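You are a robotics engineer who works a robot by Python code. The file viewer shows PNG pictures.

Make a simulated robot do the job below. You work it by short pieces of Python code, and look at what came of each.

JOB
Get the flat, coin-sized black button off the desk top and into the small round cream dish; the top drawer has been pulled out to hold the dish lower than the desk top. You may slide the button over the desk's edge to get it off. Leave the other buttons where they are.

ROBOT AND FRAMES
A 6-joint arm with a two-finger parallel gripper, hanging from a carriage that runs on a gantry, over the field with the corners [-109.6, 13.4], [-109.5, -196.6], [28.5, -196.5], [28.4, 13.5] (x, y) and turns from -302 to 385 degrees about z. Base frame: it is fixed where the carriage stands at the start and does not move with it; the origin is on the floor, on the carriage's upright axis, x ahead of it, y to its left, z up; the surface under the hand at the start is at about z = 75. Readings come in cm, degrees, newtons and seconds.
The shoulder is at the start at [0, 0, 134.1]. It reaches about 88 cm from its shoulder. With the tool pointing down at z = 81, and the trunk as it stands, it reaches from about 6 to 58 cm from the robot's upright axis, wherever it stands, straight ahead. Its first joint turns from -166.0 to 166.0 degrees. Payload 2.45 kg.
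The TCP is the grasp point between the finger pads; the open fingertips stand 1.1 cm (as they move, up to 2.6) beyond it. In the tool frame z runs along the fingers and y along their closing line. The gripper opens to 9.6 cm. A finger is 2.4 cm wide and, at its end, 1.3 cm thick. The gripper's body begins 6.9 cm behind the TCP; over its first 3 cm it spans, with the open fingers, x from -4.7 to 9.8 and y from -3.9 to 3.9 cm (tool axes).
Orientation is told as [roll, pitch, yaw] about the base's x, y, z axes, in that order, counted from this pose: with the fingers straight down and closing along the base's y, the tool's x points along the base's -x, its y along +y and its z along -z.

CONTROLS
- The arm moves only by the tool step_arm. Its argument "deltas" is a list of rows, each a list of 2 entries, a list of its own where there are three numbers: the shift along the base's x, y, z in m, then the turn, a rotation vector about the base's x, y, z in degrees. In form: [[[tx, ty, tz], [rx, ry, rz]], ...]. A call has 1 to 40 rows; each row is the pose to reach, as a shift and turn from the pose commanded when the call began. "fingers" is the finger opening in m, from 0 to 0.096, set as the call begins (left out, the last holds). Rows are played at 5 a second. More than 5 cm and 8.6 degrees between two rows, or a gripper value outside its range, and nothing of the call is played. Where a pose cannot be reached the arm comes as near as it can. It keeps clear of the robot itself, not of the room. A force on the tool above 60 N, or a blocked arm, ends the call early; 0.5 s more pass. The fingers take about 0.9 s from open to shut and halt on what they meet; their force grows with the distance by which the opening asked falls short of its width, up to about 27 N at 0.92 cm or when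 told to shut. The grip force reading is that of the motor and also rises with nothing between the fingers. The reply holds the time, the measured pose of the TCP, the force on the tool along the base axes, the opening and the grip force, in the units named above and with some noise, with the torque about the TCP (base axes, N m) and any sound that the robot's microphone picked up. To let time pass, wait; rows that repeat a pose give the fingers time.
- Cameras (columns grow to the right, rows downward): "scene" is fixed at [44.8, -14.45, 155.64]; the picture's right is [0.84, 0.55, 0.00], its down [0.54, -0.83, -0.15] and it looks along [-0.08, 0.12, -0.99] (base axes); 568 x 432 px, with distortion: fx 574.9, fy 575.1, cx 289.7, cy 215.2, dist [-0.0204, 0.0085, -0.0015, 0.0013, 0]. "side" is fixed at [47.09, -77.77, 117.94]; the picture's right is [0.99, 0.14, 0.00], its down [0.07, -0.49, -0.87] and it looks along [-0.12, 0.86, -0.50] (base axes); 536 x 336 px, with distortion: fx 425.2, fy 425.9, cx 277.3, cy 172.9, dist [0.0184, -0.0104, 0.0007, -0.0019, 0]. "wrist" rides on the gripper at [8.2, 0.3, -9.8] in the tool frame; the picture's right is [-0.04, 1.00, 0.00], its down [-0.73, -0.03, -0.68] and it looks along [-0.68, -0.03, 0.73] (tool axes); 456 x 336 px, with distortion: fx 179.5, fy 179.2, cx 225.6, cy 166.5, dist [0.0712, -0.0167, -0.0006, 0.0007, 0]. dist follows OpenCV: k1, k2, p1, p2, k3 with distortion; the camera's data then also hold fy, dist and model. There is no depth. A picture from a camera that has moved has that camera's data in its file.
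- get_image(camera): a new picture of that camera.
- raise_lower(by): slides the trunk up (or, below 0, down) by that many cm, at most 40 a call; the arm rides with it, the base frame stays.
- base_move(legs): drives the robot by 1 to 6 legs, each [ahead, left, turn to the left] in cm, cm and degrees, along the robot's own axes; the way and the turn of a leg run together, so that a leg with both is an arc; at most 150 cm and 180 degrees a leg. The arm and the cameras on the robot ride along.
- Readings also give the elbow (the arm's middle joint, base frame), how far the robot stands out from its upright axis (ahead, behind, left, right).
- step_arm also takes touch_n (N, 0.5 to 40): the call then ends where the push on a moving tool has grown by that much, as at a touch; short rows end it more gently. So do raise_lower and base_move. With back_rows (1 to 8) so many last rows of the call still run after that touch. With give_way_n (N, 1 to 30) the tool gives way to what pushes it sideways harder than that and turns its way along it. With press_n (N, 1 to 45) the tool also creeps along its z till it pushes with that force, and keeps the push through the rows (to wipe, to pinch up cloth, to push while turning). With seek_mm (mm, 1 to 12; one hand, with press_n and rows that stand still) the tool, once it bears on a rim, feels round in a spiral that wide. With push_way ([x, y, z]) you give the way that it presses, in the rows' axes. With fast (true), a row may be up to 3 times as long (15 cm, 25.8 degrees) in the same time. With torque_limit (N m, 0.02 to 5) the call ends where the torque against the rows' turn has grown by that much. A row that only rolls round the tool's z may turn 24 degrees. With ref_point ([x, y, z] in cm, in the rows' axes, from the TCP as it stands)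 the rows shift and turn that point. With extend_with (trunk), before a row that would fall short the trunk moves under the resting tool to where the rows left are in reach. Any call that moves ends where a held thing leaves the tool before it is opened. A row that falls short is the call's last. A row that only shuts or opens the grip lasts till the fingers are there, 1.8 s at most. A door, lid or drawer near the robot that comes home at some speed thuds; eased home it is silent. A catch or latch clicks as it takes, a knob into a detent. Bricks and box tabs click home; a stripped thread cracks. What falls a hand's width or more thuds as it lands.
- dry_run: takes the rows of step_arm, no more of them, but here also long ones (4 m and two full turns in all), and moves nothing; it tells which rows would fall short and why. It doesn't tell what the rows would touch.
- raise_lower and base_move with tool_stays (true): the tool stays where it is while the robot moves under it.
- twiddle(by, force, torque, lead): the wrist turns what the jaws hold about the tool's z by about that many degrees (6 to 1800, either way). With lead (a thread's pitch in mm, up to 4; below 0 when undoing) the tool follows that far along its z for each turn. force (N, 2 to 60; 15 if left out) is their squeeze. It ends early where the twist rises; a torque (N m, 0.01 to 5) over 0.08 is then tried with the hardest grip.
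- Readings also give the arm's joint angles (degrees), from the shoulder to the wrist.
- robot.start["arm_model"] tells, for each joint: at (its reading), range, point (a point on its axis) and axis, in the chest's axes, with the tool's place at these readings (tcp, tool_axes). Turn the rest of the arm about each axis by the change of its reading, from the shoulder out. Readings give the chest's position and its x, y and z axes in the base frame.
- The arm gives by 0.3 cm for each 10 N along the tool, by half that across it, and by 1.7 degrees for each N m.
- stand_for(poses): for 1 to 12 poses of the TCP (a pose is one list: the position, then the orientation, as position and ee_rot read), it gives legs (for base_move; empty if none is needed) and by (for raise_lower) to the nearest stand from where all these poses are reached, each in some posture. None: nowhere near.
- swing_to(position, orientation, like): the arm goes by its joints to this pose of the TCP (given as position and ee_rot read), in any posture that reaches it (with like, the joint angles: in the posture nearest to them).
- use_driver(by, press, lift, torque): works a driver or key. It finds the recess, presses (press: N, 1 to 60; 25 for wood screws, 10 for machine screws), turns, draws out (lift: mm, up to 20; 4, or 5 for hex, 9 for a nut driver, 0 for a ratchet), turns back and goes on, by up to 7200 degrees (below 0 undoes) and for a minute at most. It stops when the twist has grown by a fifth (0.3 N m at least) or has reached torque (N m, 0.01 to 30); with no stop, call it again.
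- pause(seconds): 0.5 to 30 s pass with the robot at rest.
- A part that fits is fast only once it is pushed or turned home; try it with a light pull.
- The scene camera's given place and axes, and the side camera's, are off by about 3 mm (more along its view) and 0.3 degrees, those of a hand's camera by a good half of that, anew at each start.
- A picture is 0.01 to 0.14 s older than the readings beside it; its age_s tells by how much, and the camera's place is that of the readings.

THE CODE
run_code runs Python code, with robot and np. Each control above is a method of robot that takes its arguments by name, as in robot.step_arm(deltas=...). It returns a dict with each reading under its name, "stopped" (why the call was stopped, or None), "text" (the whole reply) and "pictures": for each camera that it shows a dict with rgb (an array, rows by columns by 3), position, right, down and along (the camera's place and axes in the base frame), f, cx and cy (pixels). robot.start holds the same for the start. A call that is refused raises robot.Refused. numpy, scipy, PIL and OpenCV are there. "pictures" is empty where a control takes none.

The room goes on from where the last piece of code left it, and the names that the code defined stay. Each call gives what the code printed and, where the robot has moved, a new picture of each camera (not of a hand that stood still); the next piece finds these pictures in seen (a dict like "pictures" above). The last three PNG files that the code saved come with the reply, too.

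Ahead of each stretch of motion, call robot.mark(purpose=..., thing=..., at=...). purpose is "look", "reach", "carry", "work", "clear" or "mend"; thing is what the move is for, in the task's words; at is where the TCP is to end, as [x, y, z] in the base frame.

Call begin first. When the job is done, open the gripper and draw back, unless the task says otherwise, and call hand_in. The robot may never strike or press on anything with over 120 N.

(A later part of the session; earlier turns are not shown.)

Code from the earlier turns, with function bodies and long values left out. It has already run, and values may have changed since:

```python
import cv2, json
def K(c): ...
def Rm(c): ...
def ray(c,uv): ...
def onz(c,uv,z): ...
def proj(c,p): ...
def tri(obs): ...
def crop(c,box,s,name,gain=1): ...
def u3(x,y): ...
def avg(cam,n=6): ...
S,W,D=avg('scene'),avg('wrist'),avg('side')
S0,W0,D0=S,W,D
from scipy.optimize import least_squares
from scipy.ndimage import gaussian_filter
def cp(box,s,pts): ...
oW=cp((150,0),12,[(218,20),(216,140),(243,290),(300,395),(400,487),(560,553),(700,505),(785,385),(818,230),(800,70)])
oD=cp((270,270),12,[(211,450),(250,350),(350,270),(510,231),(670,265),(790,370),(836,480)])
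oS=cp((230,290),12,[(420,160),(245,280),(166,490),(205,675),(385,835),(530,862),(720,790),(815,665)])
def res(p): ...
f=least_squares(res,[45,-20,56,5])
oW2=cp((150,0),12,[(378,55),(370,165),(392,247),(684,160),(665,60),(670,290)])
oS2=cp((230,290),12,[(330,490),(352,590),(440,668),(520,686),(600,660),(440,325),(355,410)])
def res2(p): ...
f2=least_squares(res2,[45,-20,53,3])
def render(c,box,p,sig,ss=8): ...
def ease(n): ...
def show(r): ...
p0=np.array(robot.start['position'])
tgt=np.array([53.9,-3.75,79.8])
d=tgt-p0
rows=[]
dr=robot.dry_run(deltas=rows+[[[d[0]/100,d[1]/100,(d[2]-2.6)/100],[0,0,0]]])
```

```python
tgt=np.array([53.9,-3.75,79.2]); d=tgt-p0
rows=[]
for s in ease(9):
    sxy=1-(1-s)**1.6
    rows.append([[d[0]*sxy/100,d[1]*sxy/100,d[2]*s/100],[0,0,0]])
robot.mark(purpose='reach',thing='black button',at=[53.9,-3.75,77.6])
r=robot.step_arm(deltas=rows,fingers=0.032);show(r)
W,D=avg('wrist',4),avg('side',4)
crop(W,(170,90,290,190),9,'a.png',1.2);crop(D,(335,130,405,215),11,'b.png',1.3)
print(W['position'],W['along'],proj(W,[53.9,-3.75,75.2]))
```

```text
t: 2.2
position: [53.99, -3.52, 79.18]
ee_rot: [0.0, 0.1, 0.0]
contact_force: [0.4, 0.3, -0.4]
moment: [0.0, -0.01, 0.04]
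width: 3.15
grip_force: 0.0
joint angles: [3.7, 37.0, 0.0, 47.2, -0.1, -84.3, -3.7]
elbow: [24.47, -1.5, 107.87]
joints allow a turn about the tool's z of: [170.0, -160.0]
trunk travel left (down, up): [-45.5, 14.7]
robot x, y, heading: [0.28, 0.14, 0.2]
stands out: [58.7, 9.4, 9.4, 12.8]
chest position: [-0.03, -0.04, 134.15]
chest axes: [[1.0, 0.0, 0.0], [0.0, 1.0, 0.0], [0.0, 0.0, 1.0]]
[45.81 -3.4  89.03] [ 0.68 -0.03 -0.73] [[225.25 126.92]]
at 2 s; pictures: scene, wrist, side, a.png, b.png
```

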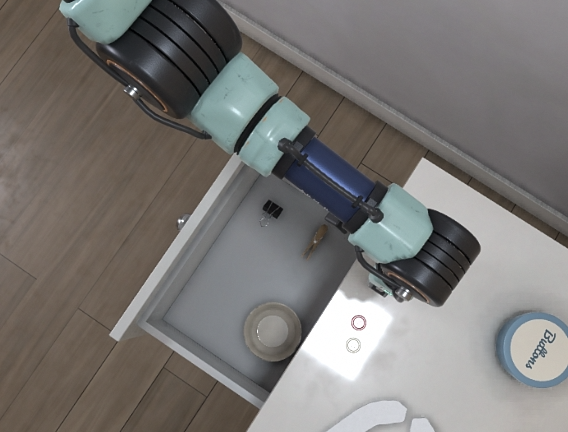

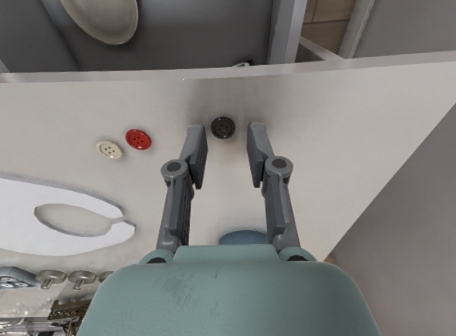

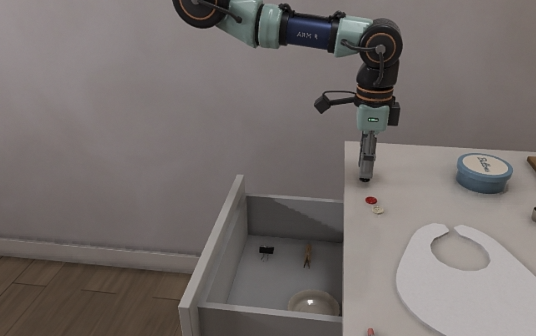

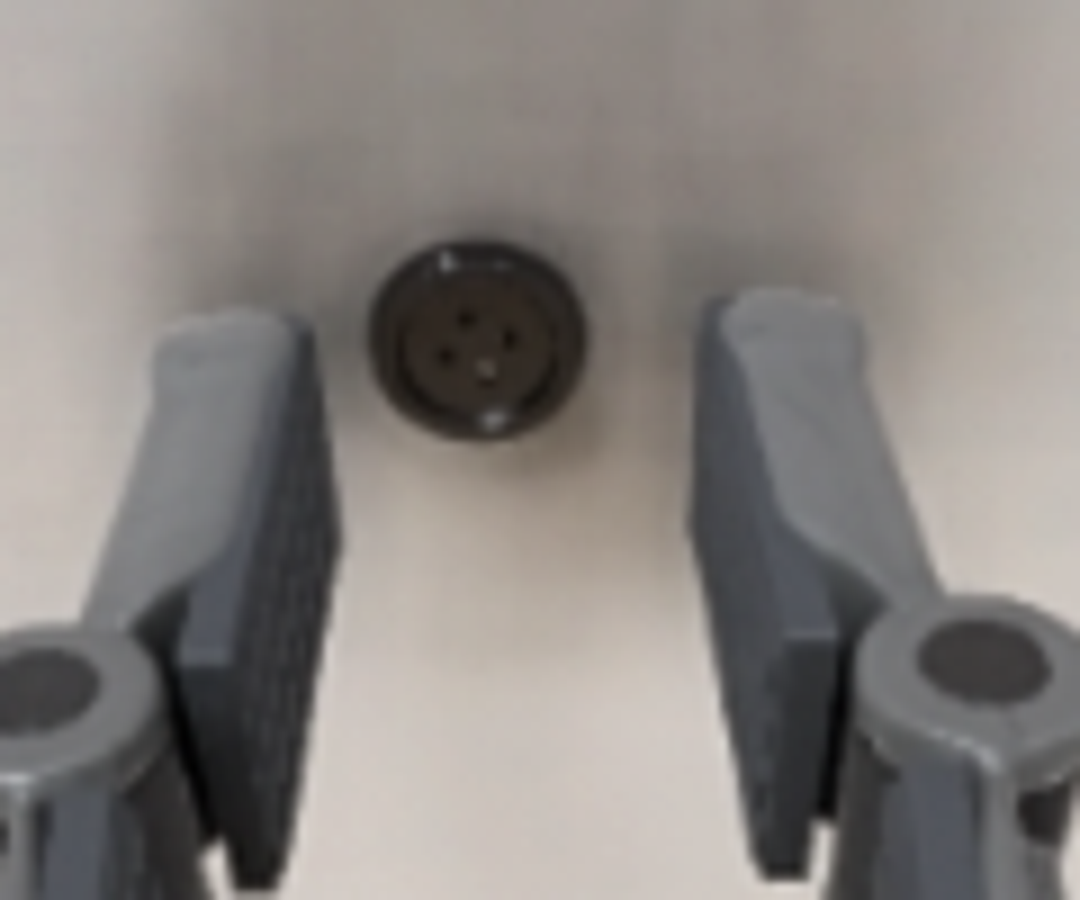

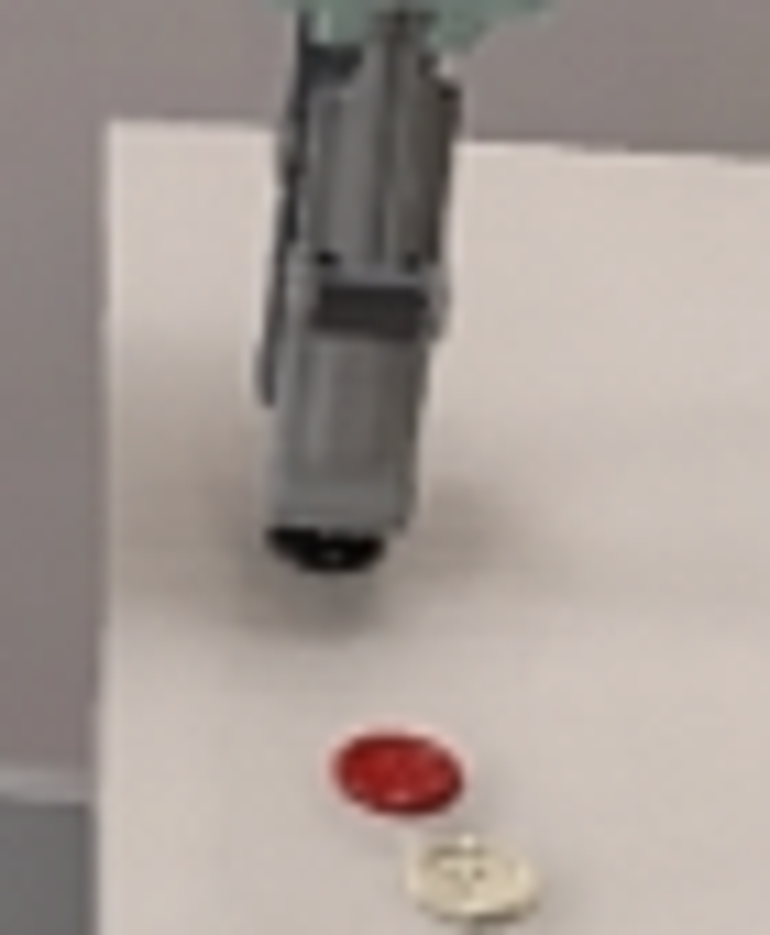

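```python
S1=avg('scene',4)
b=cp((170,90),9,[(478,341),(369,343),(587,339)])
print([onz(W,q,75.13) for q in b])
pads=cp((170,90),9,[(311,318),(342,545),(699,302),(688,530)])
for z in (76.6,76.75,76.9):
    q=np.array([onz(W,p,z) for p in pads]);print(z,q.tolist() and q[:,:2].round(2).tolist(),q.mean(0))
print(tri([(W,b[0]),(W0,proj(W0,[53.869,-3.778,75.05])[0])]))
print(np.mean([robot.get_image(camera='side').get('position',[0,0,0]) for _ in range(5)],0))
print(robot.get_image(camera='side')['text'])
```

```text
[array([53.98, -3.98, 75.13]), array([53.97, -5.04, 75.13]), array([54.01, -2.92, 75.13])]
76.6 [[52.84, -5.34], [55.29, -5.34], [52.82, -2.02], [55.25, -2.01]] [54.05 -3.68 76.6 ]
76.75 [[52.76, -5.32], [55.18, -5.32], [52.74, -2.03], [55.13, -2.03]] [53.95 -3.68 76.75]
76.9 [[52.67, -5.29], [55.06, -5.3], [52.66, -2.05], [55.02, -2.05]] [53.85 -3.67 76.9 ]
(array([53.66, -3.97, 75.65]), [0.02, 0.02])
[0. 0. 0.]
taken
at 2 s; pictures: none, as the robot has not moved
```

```python
robot.mark(purpose='reach',thing='black button',at=[53.95,-3.95,77.45])
zs=[0.4,0.8,1.15,1.35,1.5]+list(np.arange(1.58,2.3,0.08))
rows=[[[0,-0.0028*min(1,z/1.15),-z/100],[0,0,0]] for z in zs]
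r=robot.step_arm(deltas=rows,touch_n=2.0);show(r)
W,D=avg('wrist',3),avg('side',3)
crop(W,(170,90,290,190),9,'a.png',1.2);crop(D,(335,130,405,215),11,'b.png',1.3)
```

```text
t: 4.4
position: [53.91, -4.03, 77.6]
ee_rot: [0.0, 0.0, 0.0]
contact_force: [0.4, -0.1, -0.2]
moment: [0.01, -0.01, -0.01]
width: 3.15
grip_force: 0.1
joint angles: [4.2, 38.3, 0.0, 41.7, 0.0, -80.1, -4.2]
elbow: [24.54, -1.64, 108.75]
joints allow a turn about the tool's z of: [170.0, -160.0]
trunk travel left (down, up): [-45.5, 14.7]
robot x, y, heading: [0.28, 0.14, 0.2]
stands out: [58.7, 9.4, 9.4, 12.8]
chest position: [-0.03, -0.04, 134.15]
chest axes: [[1.0, 0.0, 0.0], [0.0, 1.0, 0.0], [0.0, 0.0, 1.0]]
stopped in row 8: the force on the tool changed by as much as was asked; the commanded pose now lies on the row's line, as far along as the tool got
at 4 s; pictures: scene, wrist, side, a.png, b.png
```

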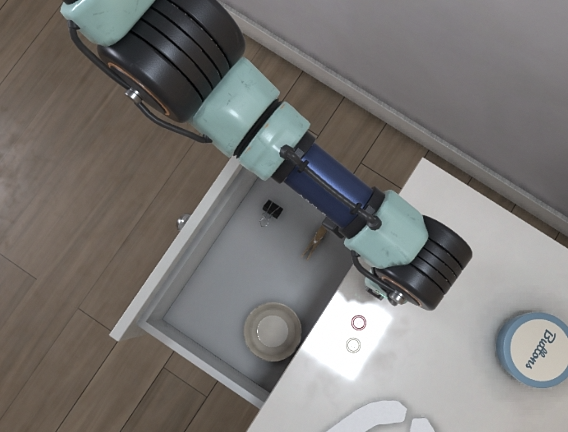

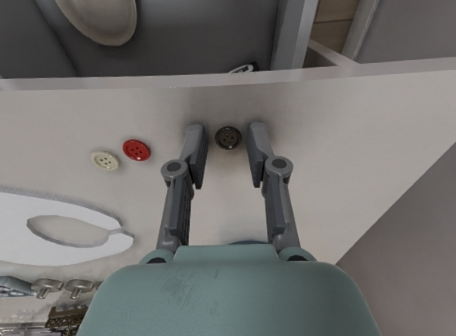

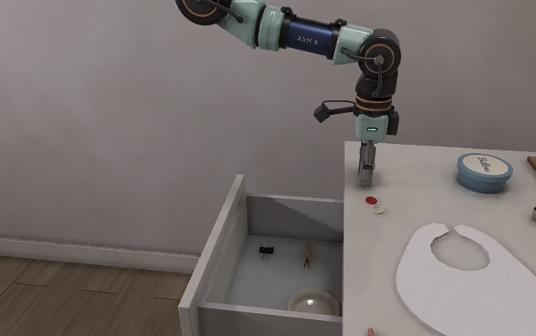

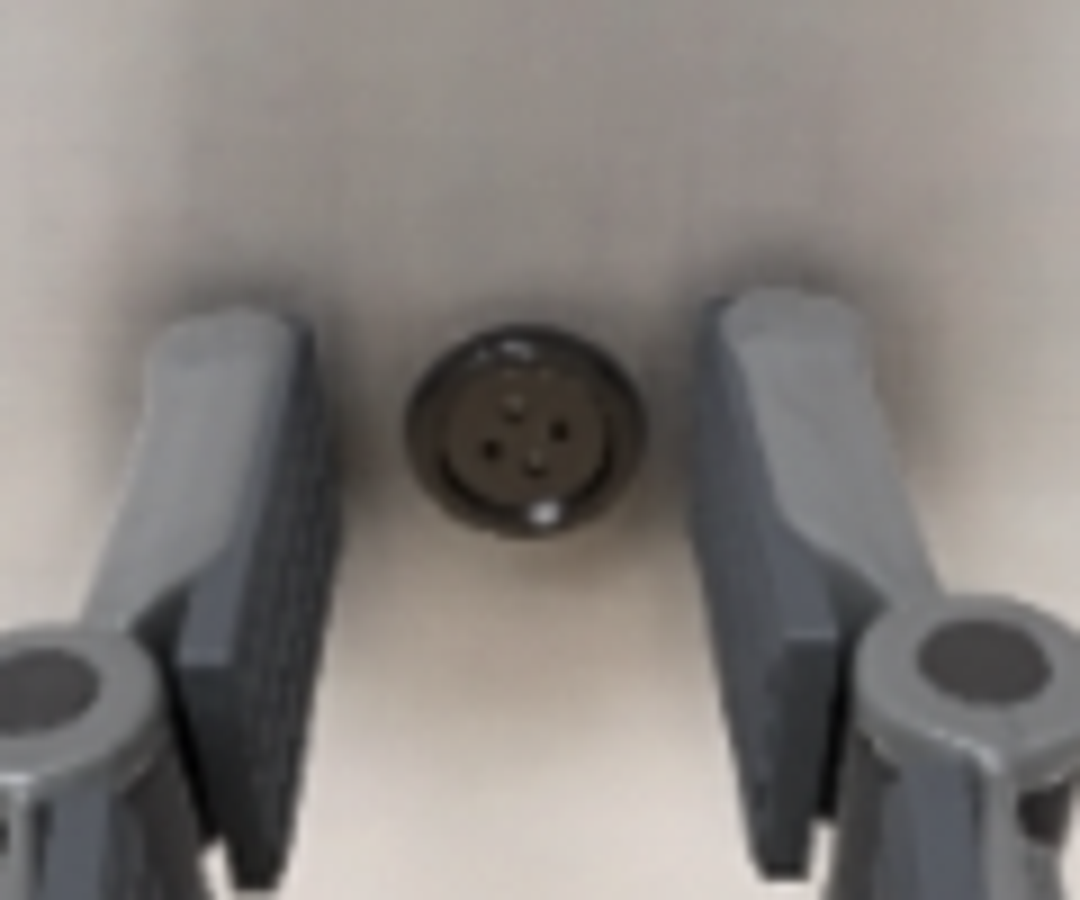

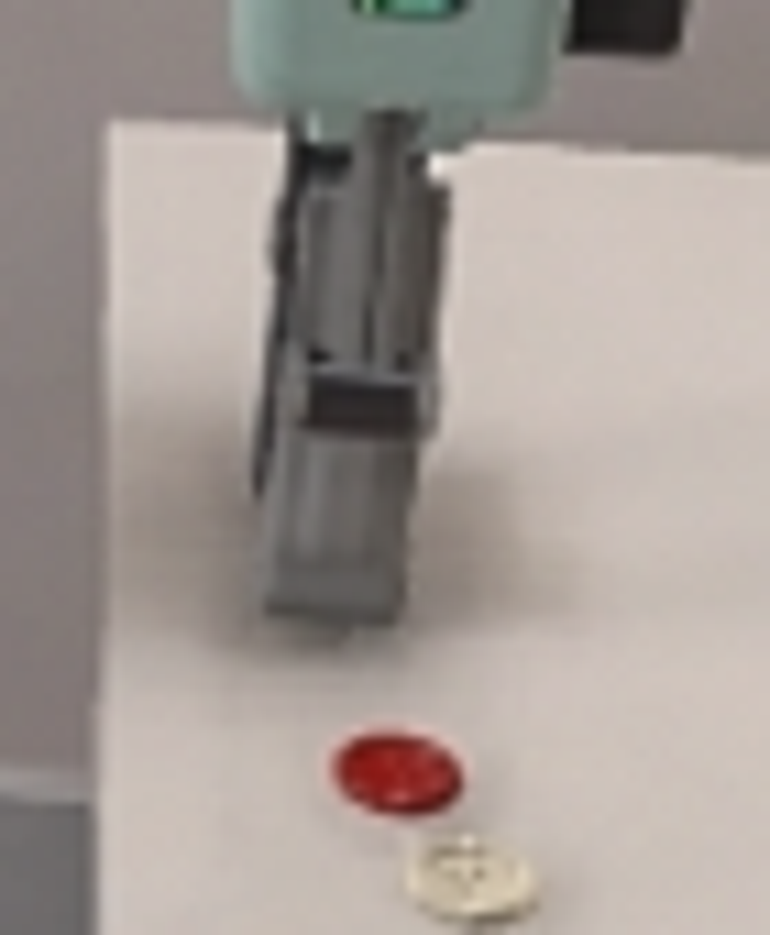

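```python
e=cp((335,130),11,[(335,621)])[0]
o,dd=ray(D,e)
for off in (2.5,2.7,2.9):
    y=-3.539-off-0.05; print(off,o+dd*(y-o[1])/dd[1])
# same edge at the start, fingers open (tip 1.1 beyond the TCP at z 94.1)
e0=cp((335,55),12,[(305,840)])[0];o,dd=ray(D0,e0)
for off in (4.8+.92,4.8+1.12,4.8+1.32):
    y=-13.7+0.42-off; print(off,o+dd*(y-o[1])/dd[1])
b=cp((170,90),9,[(527,430),(406,433),(648,427)])
print([onz(W,q,75.13) for q in b],W['position'])
print(np.array([onz(W,p,75.1) for p in pads]))
```

```text
2.5 [54.18 -6.09 74.96]
2.7 [54.16 -6.29 75.08]
2.9 [54.14 -6.49 75.2 ]
5.72 [ 51.13 -19.    93.1 ]
5.92 [ 51.11 -19.2   93.19]
6.12 [ 51.1  -19.4   93.27]
[array([53.98, -3.79, 75.13]), array([53.97, -4.88, 75.13]), array([54.  , -2.71, 75.13])] [45.87 -3.68 87.4 ]
[[52.81 -5.59 75.1 ]
 [55.23 -5.59 75.1 ]
 [52.79 -2.3  75.1 ]
 [55.19 -2.3  75.1 ]]
at 4 s; pictures: none, as the robot has not moved
```

```python
robot.mark(purpose='reach',thing='black button',at=[53.93,-3.95,77.6])
r=robot.step_arm(deltas=[[[0,0,0],[0,0,0]]],fingers=0.015);show(r)
W,D=avg('wrist',3),avg('side',3)
crop(W,(170,90,290,190),9,'a.png',1.2)
```

```text
t: 4.9
position: [53.93, -4.03, 77.63]
ee_rot: [0.0, 0.0, 0.0]
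contact_force: [-0.4, 0.2, 0.4]
mean force: [-0.11, 0.11, 0.56]
moment: [-0.01, 0.0, 0.03]
width: 2.17
grip_force: 16.2
joint angles: [4.2, 38.3, 0.0, 41.8, 0.0, -80.1, -4.2]
elbow: [24.54, -1.64, 108.75]
joints allow a turn about the tool's z of: [170.0, -160.0]
trunk travel left (down, up): [-45.5, 14.7]
robot x, y, heading: [0.28, 0.14, 0.2]
stands out: [58.7, 9.4, 9.4, 12.8]
chest position: [-0.03, -0.04, 134.15]
chest axes: [[1.0, 0.0, 0.0001], [0.0, 1.0, 0.0], [-0.0001, 0.0, 1.0]]
at 5 s; pictures: scene, wrist, side, a.png
```

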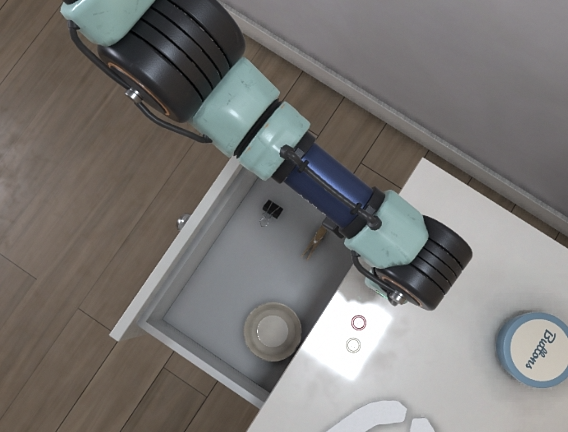

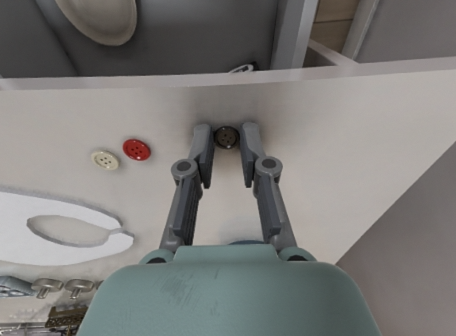

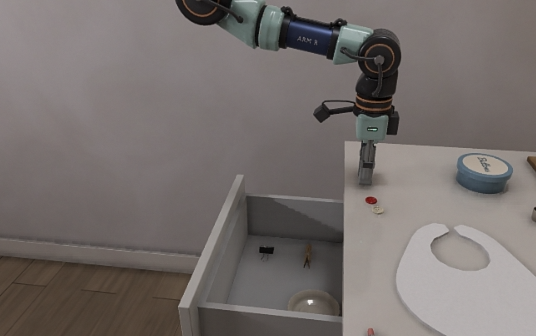

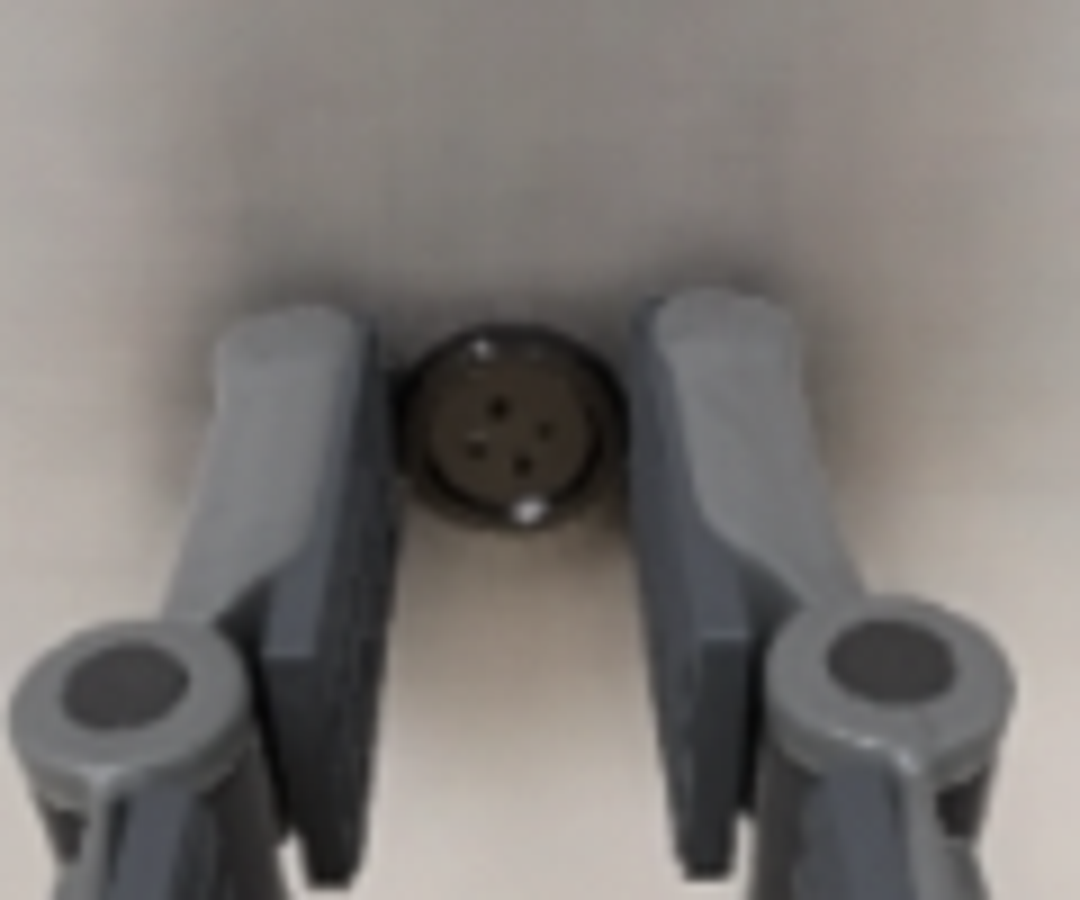

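```python
robot.mark(purpose='carry',thing='black button',at=[53.6,-4.2,80.1])
rows=[[[-0.003*s**3,-0.002*s**3,0.025*s],[0,0,0]] for s in ease(4)]
r=robot.step_arm(deltas=rows);show(r)
W,D=avg('wrist',3),avg('side',3)
crop(W,(170,90,290,190),9,'a.png',1.2);crop(D,(335,130,405,215),11,'b.png',1.3);crop(S1,(230,290,320,375),12,'c.png',1.4)
```

```text
t: 6.2
position: [53.72, -4.09, 80.18]
ee_rot: [0.0, 0.1, 0.0]
contact_force: [-0.6, 0.0, -0.1]
moment: [0.03, 0.01, -0.01]
width: 2.17
grip_force: 16.7
joint angles: [4.4, 35.9, 0.0, 50.9, 0.0, -86.9, -4.4]
elbow: [23.92, -1.95, 107.61]
joints allow a turn about the tool's z of: [170.0, -160.0]
trunk travel left (down, up): [-45.5, 14.7]
robot x, y, heading: [0.28, 0.14, 0.2]
stands out: [58.4, 9.4, 9.4, 12.8]
chest position: [-0.02, -0.04, 134.15]
chest axes: [[1.0, 0.0, 0.0001], [0.0, 1.0, 0.0], [-0.0001, 0.0, 1.0]]
at 6 s; pictures: scene, wrist, side, a.png, b.png, c.png
```

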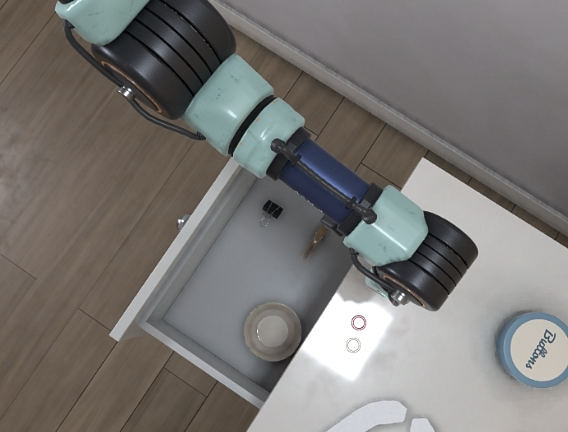

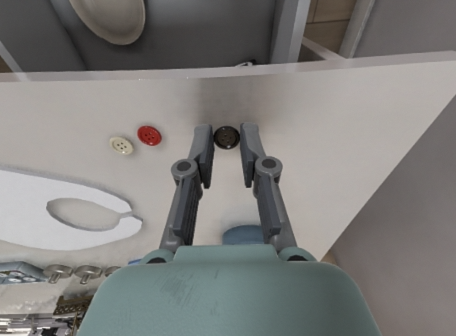

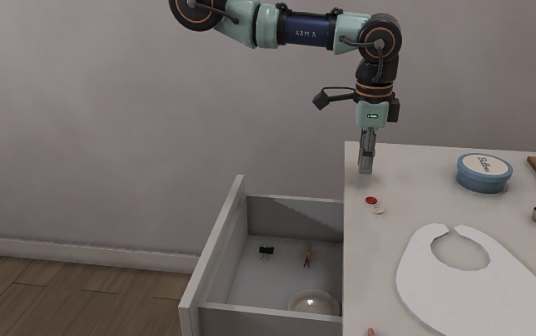

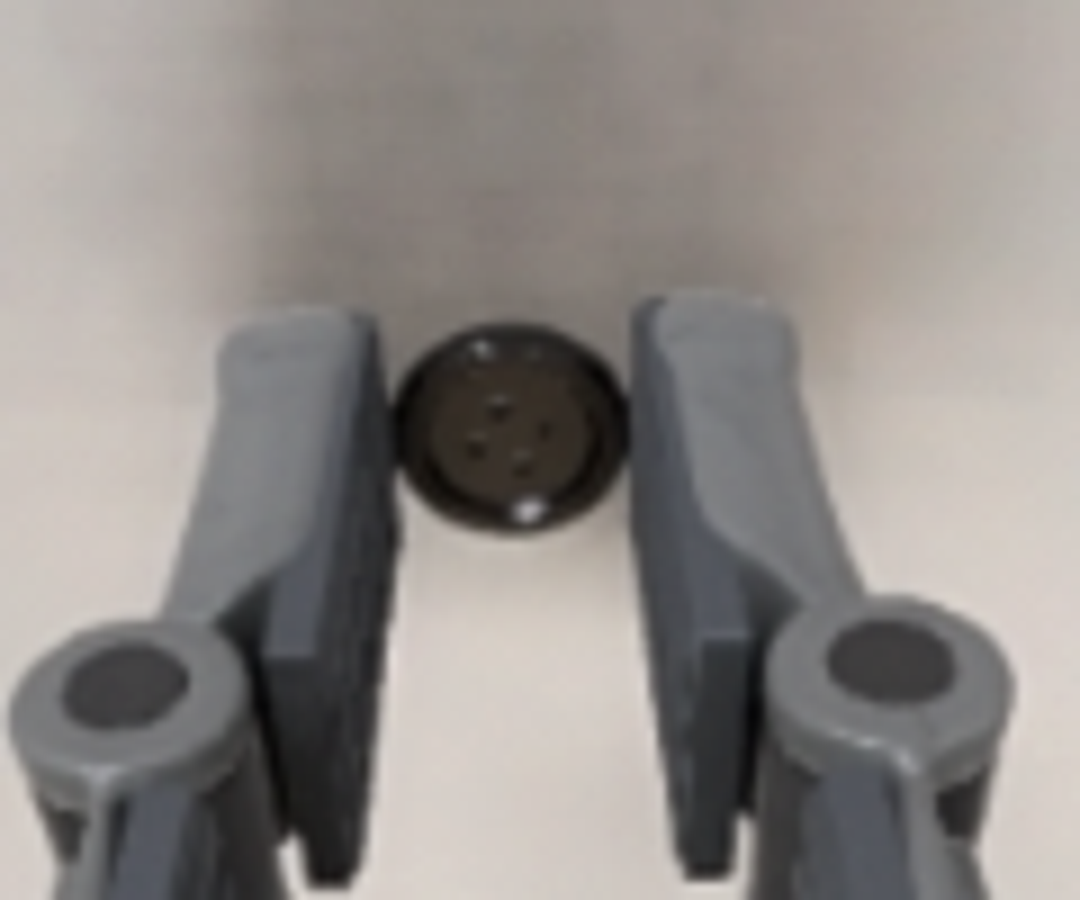

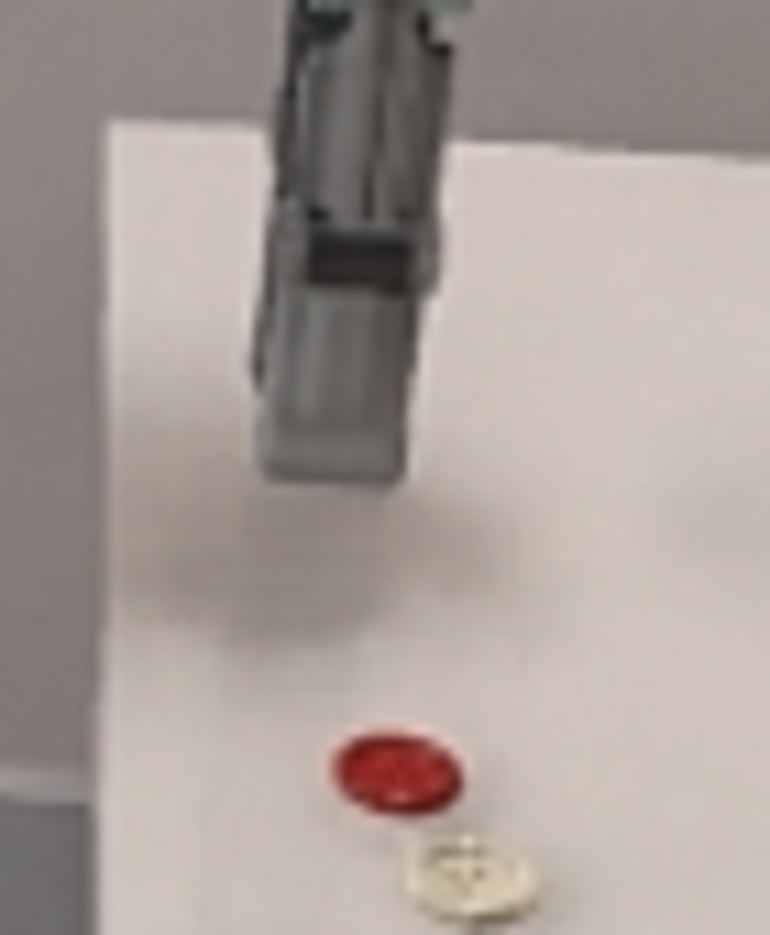

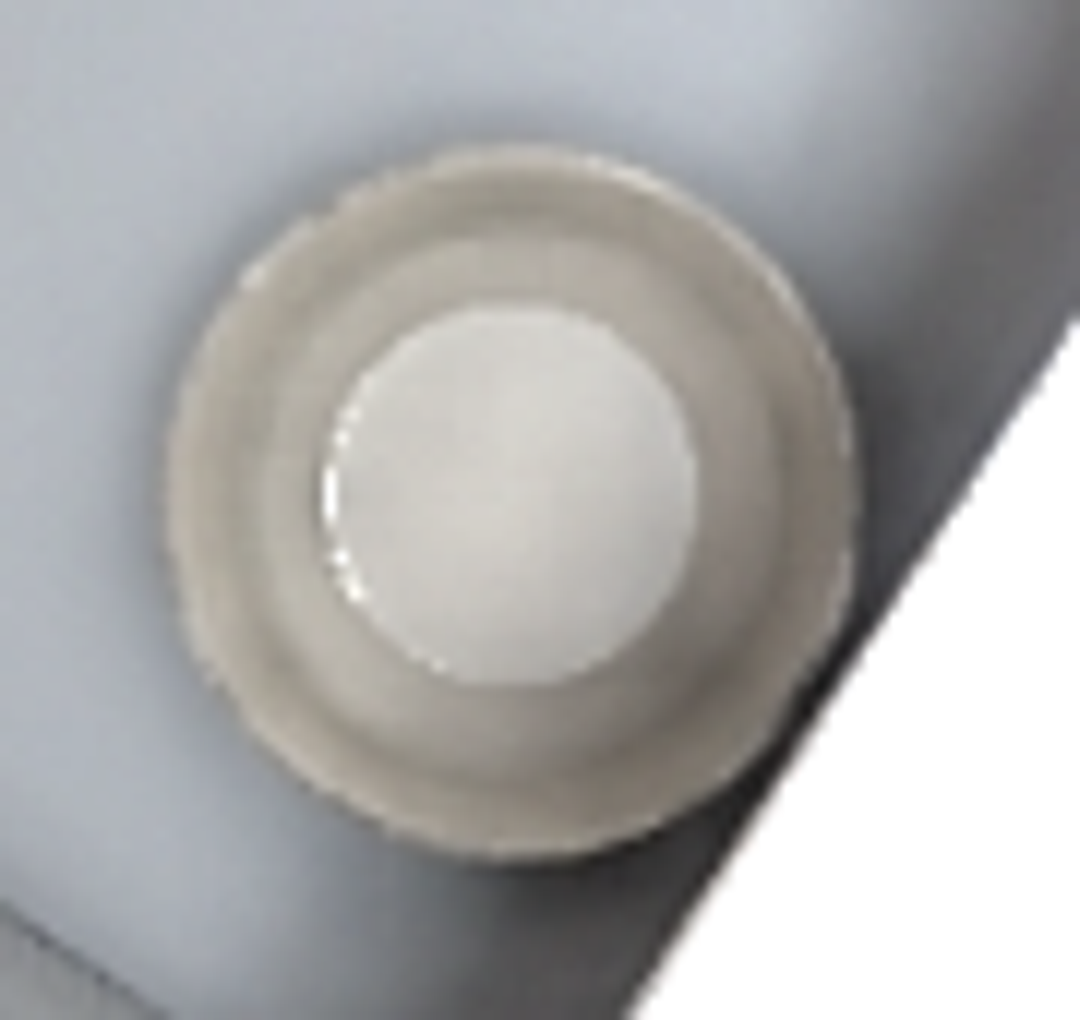

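```python
P0=np.array([53.68,-4.15,80.15]);P1=np.array([46,-9.5,81.]);P2=np.array([44.75,-20.1,82.]);P3=np.array([44.75,-20.1,72.])
rows=[]
for s in ease(14):
    p=(1-s)**3*P0+3*(1-s)**2*s*P1+3*(1-s)*s*s*P2+s**3*P3
    rows.append([list((p-P0)/100),[0,-12*s,0]])
dr=robot.dry_run(deltas=rows+[[list((P3-P0-[0,0,4])/100),[0,-12,0]]]);print(dr['text'])
if 'every row is in reach' in dr['text']:
    robot.mark(purpose='carry',thing='black button',at=P3.tolist())
    r=robot.step_arm(deltas=rows);show(r)
    W,D=avg('wrist',3),avg('side',3)
    crop(W,(150,20,310,180),6,'a.png',1.4);crop(D,(220,60,420,336),4,'b.png',1.3)
```

```text
every row is in reach
t: 9.2
position: [44.75, -20.14, 72.08]
ee_rot: [-0.1, -11.9, 0.0]
contact_force: [-0.7, -1.0, 1.1]
moment: [0.0, -0.01, -0.02]
width: 2.17
grip_force: 15.9
joint angles: [26.6, 19.9, 0.0, 60.9, 5.5, -70.3, -28.0]
elbow: [13.97, -6.99, 102.24]
joints allow a turn about the tool's z of: [200.0, -140.0]
trunk travel left (down, up): [-45.5, 14.7]
robot x, y, heading: [0.28, 0.14, 0.2]
stands out: [47.7, 9.4, 9.4, 25.2]
chest position: [-0.03, -0.04, 134.15]
chest axes: [[1.0, 0.0, 0.0], [0.0, 1.0, -0.0001], [0.0, 0.0001, 1.0]]
at 9 s; pictures: scene, wrist, side, a.png, b.png
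```

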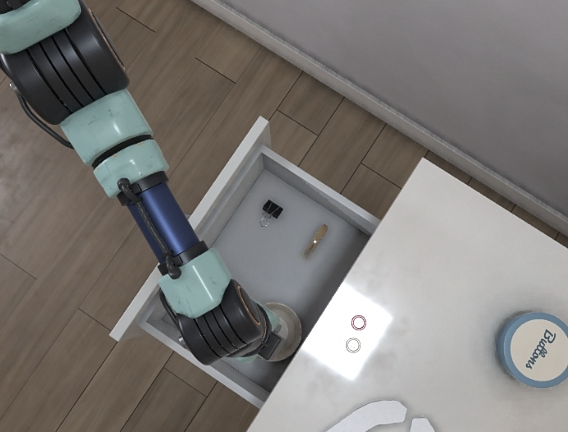

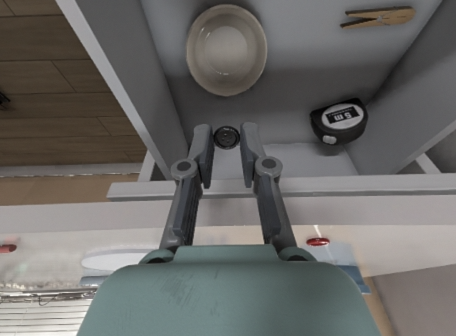

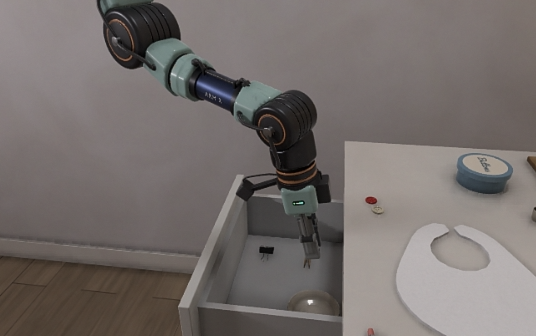

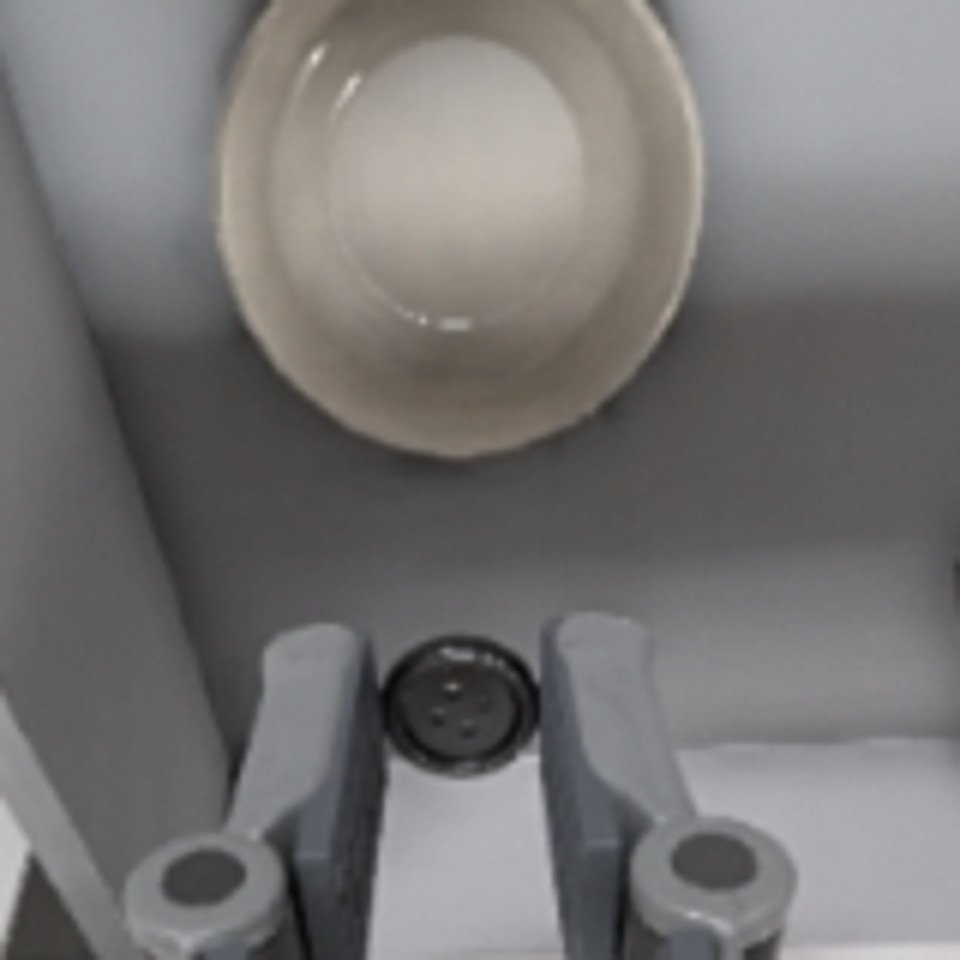

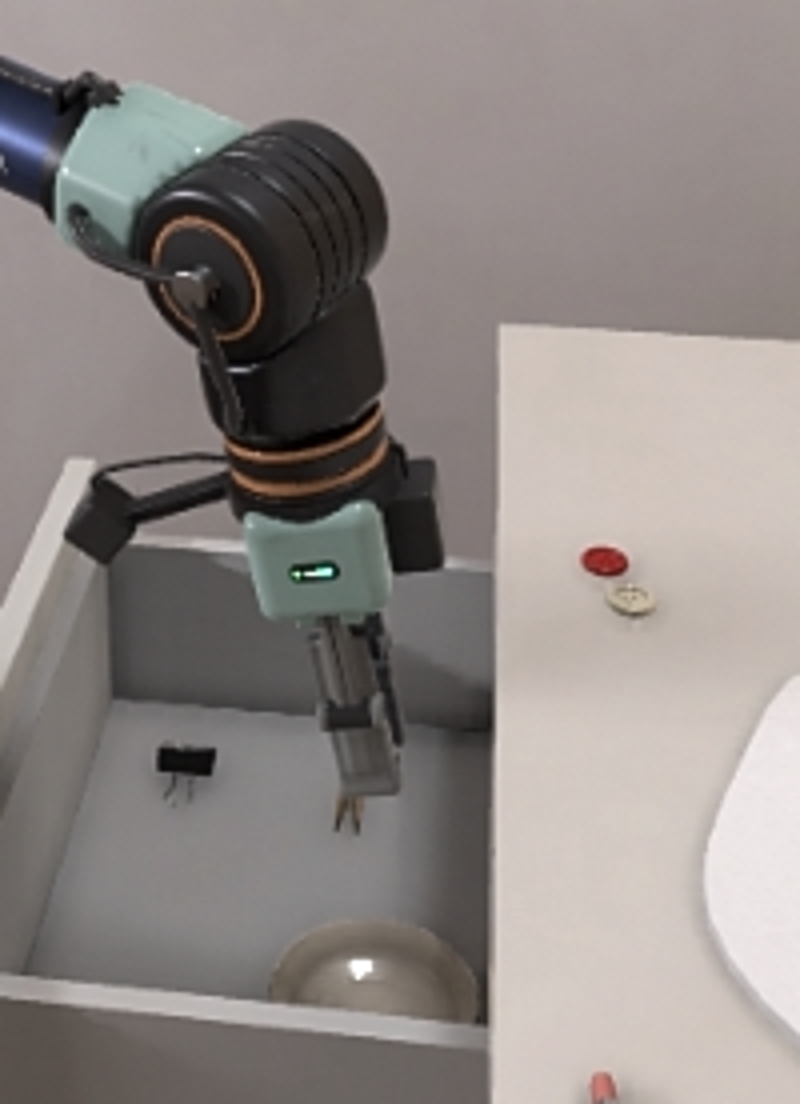

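```python
oW3=cp((150,20),6,[(457,35),(350,88),(331,180),(360,275),(415,319),(455,325),(550,275),(585,180),(555,82)])
def res3(p):
    return [np.linalg.norm(onz(c,uv,p[2])[:2]-p[:2])-p[3] for c,o in ((W0,oW2),(W,oW3)) for uv in o]
f3=least_squares(res3,[45,-20,53,3]);print('floor',f3.x,np.array(res3(f3.x)))
print(tri([(W,cp((150,20),6,[(457,185)])[0]),(S1,cp((230,290),12,[(512,494)])[0])]))
for z in (52.5,53,53.5,54):
    q=np.array([onz(W,uv,z)[:2] for uv in oW3]); ff=least_squares(lambda p:np.linalg.norm(q-p[:2],axis=1)-p[2],[45,-20,3])
    q2=np.array([onz(S1,uv,z)[:2] for uv in cp((230,290),12,[(328,490),(515,302),(698,490),(515,686),(645,362),(640,635)])]); ff2=least_squares(lambda p:np.linalg.norm(q2-p[:2],axis=1)-p[2],[45,-20,3])
    print(z,ff.x,ff2.x)
for pt in [(445,565),(66,535),(104,565)]:
    o,dd=ray(D,cp((220,60),4,[pt])[0]);print(o+dd*(-20-o[1])/dd[1])
# rail under the desk top
for uv in [(108,195),(112,183),(330,191),(330,176),(330,203),(330,224)]:
    o,dd=ray(W,uv);print(uv,[ (o+dd*(x-o[0])/dd[0]).round(1) for x in (49.9,52)])
```

```text
floor [ 45.68 -20.2   53.61   2.78] [-0.04 -0.05 -0.06 -0.06  0.08 -0.   -0.04  0.11 -0.02  0.03  0.07  0.02
 -0.05 -0.01  0.01]
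(array([ 45.  , -20.24,  54.89]), [0.04, 0.04])
52.5 [ 46.15 -20.25   2.91] [ 45.03 -20.41   2.75]
53 [ 45.94 -20.24   2.85] [ 45.02 -20.38   2.73]
53.5 [ 45.73 -20.24   2.8 ] [ 45.02 -20.35   2.72]
54 [ 45.52 -20.23   2.75] [ 45.02 -20.32   2.71]
[ 47.72 -20.    80.06]
[ 32.16 -20.    80.12]
[ 33.7  -20.    78.78]
(108, 195) [array([ 49.9, -31.5,  72. ]), array([ 52. , -33.1,  70.9])]
(112, 183) [array([ 49.9, -31.6,  70.7]), array([ 52. , -33.2,  69.4])]
(330, 191) [array([ 49.9, -11.1,  72.1]), array([52. , -9.8, 71.1])]
(330, 176) [array([ 49.9, -10.5,  70.6]), array([52. , -9.2, 69.3])]
(330, 203) [array([ 49.9, -11.5,  73.3]), array([ 52. , -10.3,  72.4])]
(330, 224) [array([ 49.9, -12.1,  75.1]), array([ 52. , -11. ,  74.4])]
at 9 s; pictures: none, as the robot has not moved
```

```python
robot.mark(purpose='carry',thing='black button',at=[44.75,-20.1,57.9])
r=robot.raise_lower(by=-14.1);show(r)
W,D=avg('wrist',3),avg('side',3)
crop(W,(140,30,320,210),6,'a.png',1.4);crop(D,(220,100,420,336),4,'b.png',1.3)
print(robot.dry_run(deltas=[[[0.002,0,-0.024],[0,0,0]]])['text'])
```

```text
t: 11.4
position: [44.8, -20.24, 57.93]
ee_rot: [-0.1, -11.9, 0.0]
contact_force: [-0.2, 0.2, 0.3]
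moment: [-0.03, 0.03, -0.02]
width: 2.17
grip_force: 16.2
joint angles: [26.6, 19.9, 0.0, 61.0, 5.5, -70.4, -28.0]
elbow: [13.96, -6.7, 88.01]
trunk travel left (down, up): [-31.4, 28.8]
robot x, y, heading: [0.28, 0.14, 0.2]
stands out: [47.7, 9.4, 9.4, 25.2]
chest position: [0.02, -0.04, 120.0]
chest axes: [[1.0, 0.0, 0.0001], [0.0, 1.0, 0.0], [-0.0001, 0.0, 1.0]]
every row is in reach
at 11 s; pictures: scene, wrist, side, a.png, b.png
```

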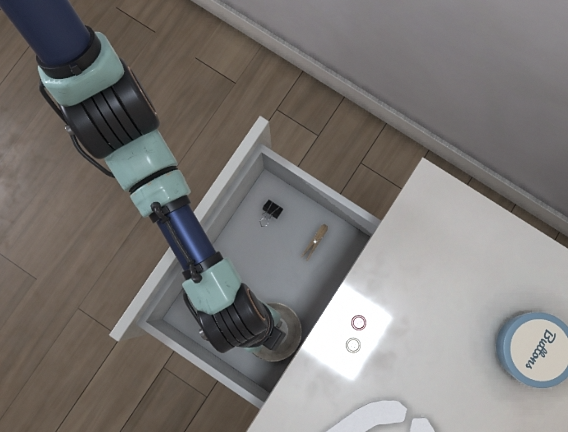

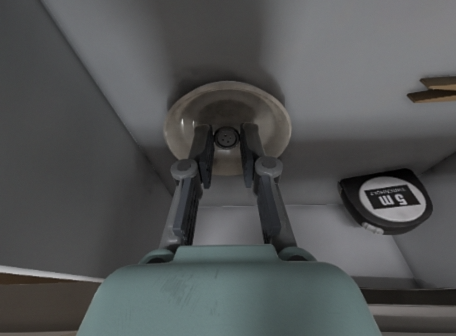

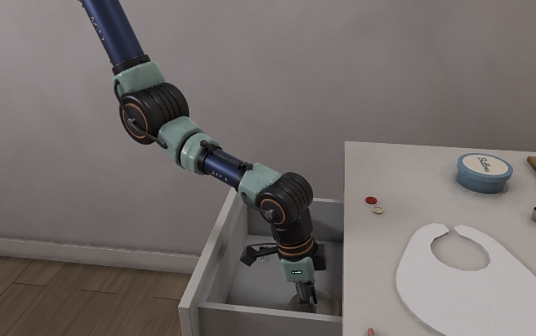

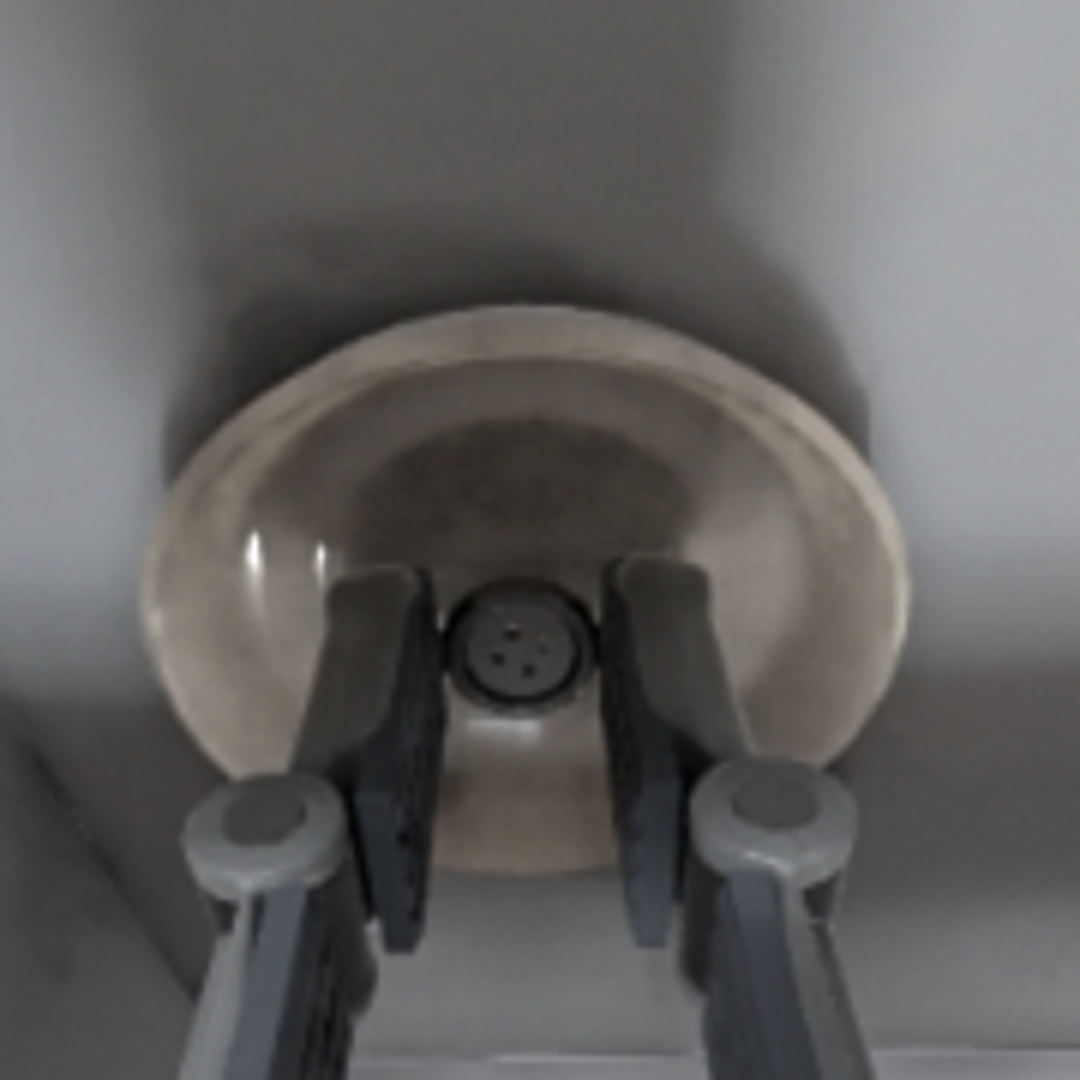

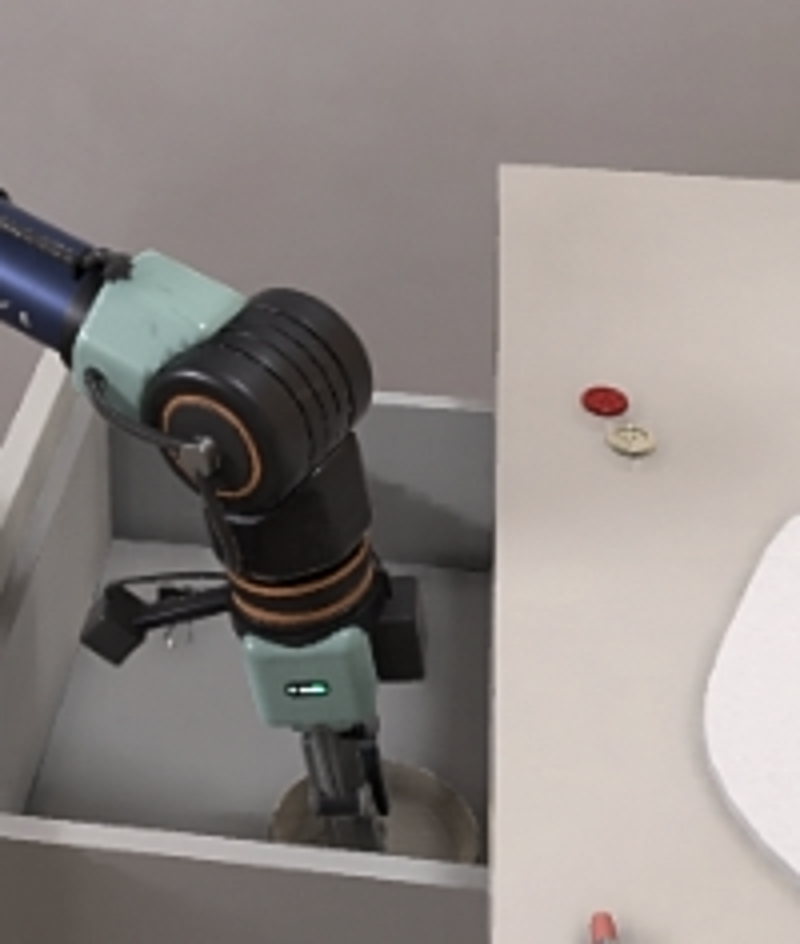

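```python
oW4=cp((140,30),6,[(520,418),(400,452),(355,500),(640,443),(690,500),(500,722)])
for z in (53,53.5,54):
    q=np.array([onz(W,uv,z)[:2] for uv in oW4]); print(z,least_squares(lambda p:np.linalg.norm(q-p[:2],axis=1)-p[2],[45,-20,3]).x)
robot.mark(purpose='carry',thing='black button',at=[45.1,-20.2,56.4])
zs=[0.35,0.7,0.95]+list(np.arange(1.1,2.3,0.1))
rows=[[[0.003*min(1,z/0.95),0,-z/100],[0,0,0]] for z in zs]
r=robot.step_arm(deltas=rows,touch_n=2.0);show(r)
W=avg('wrist',3)
crop(W,(140,30,320,210),6,'a.png',1.6)
```

```text
53 [ 46.6  -20.15   3.07]
53.5 [ 46.14 -20.14   2.95]
54 [ 45.68 -20.13   2.83]
t: 13.7
position: [45.06, -20.09, 56.51]
ee_rot: [-0.1, -11.9, 0.0]
contact_force: [-0.3, -0.9, 0.1]
moment: [0.0, 0.0, -0.02]
width: 2.17
grip_force: 15.6
joint angles: [26.4, 21.5, 0.0, 55.8, 5.6, -66.7, -28.1]
elbow: [14.71, -7.34, 88.53]
joints allow a turn about the tool's z of: [200.0, -140.0]
trunk travel left (down, up): [-31.5, 28.7]
robot x, y, heading: [0.28, 0.14, 0.2]
stands out: [48.0, 9.4, 9.4, 25.2]
chest position: [0.01, -0.04, 120.0]
chest axes: [[1.0, 0.0, 0.0], [0.0, 1.0, 0.0], [0.0, 0.0, 1.0]]
stopped in row 9: the force on the tool changed by as much as was asked; the commanded pose now lies on the row's line, as far along as the tool got
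at 14 s; pictures: scene, wrist, side, a.png
```

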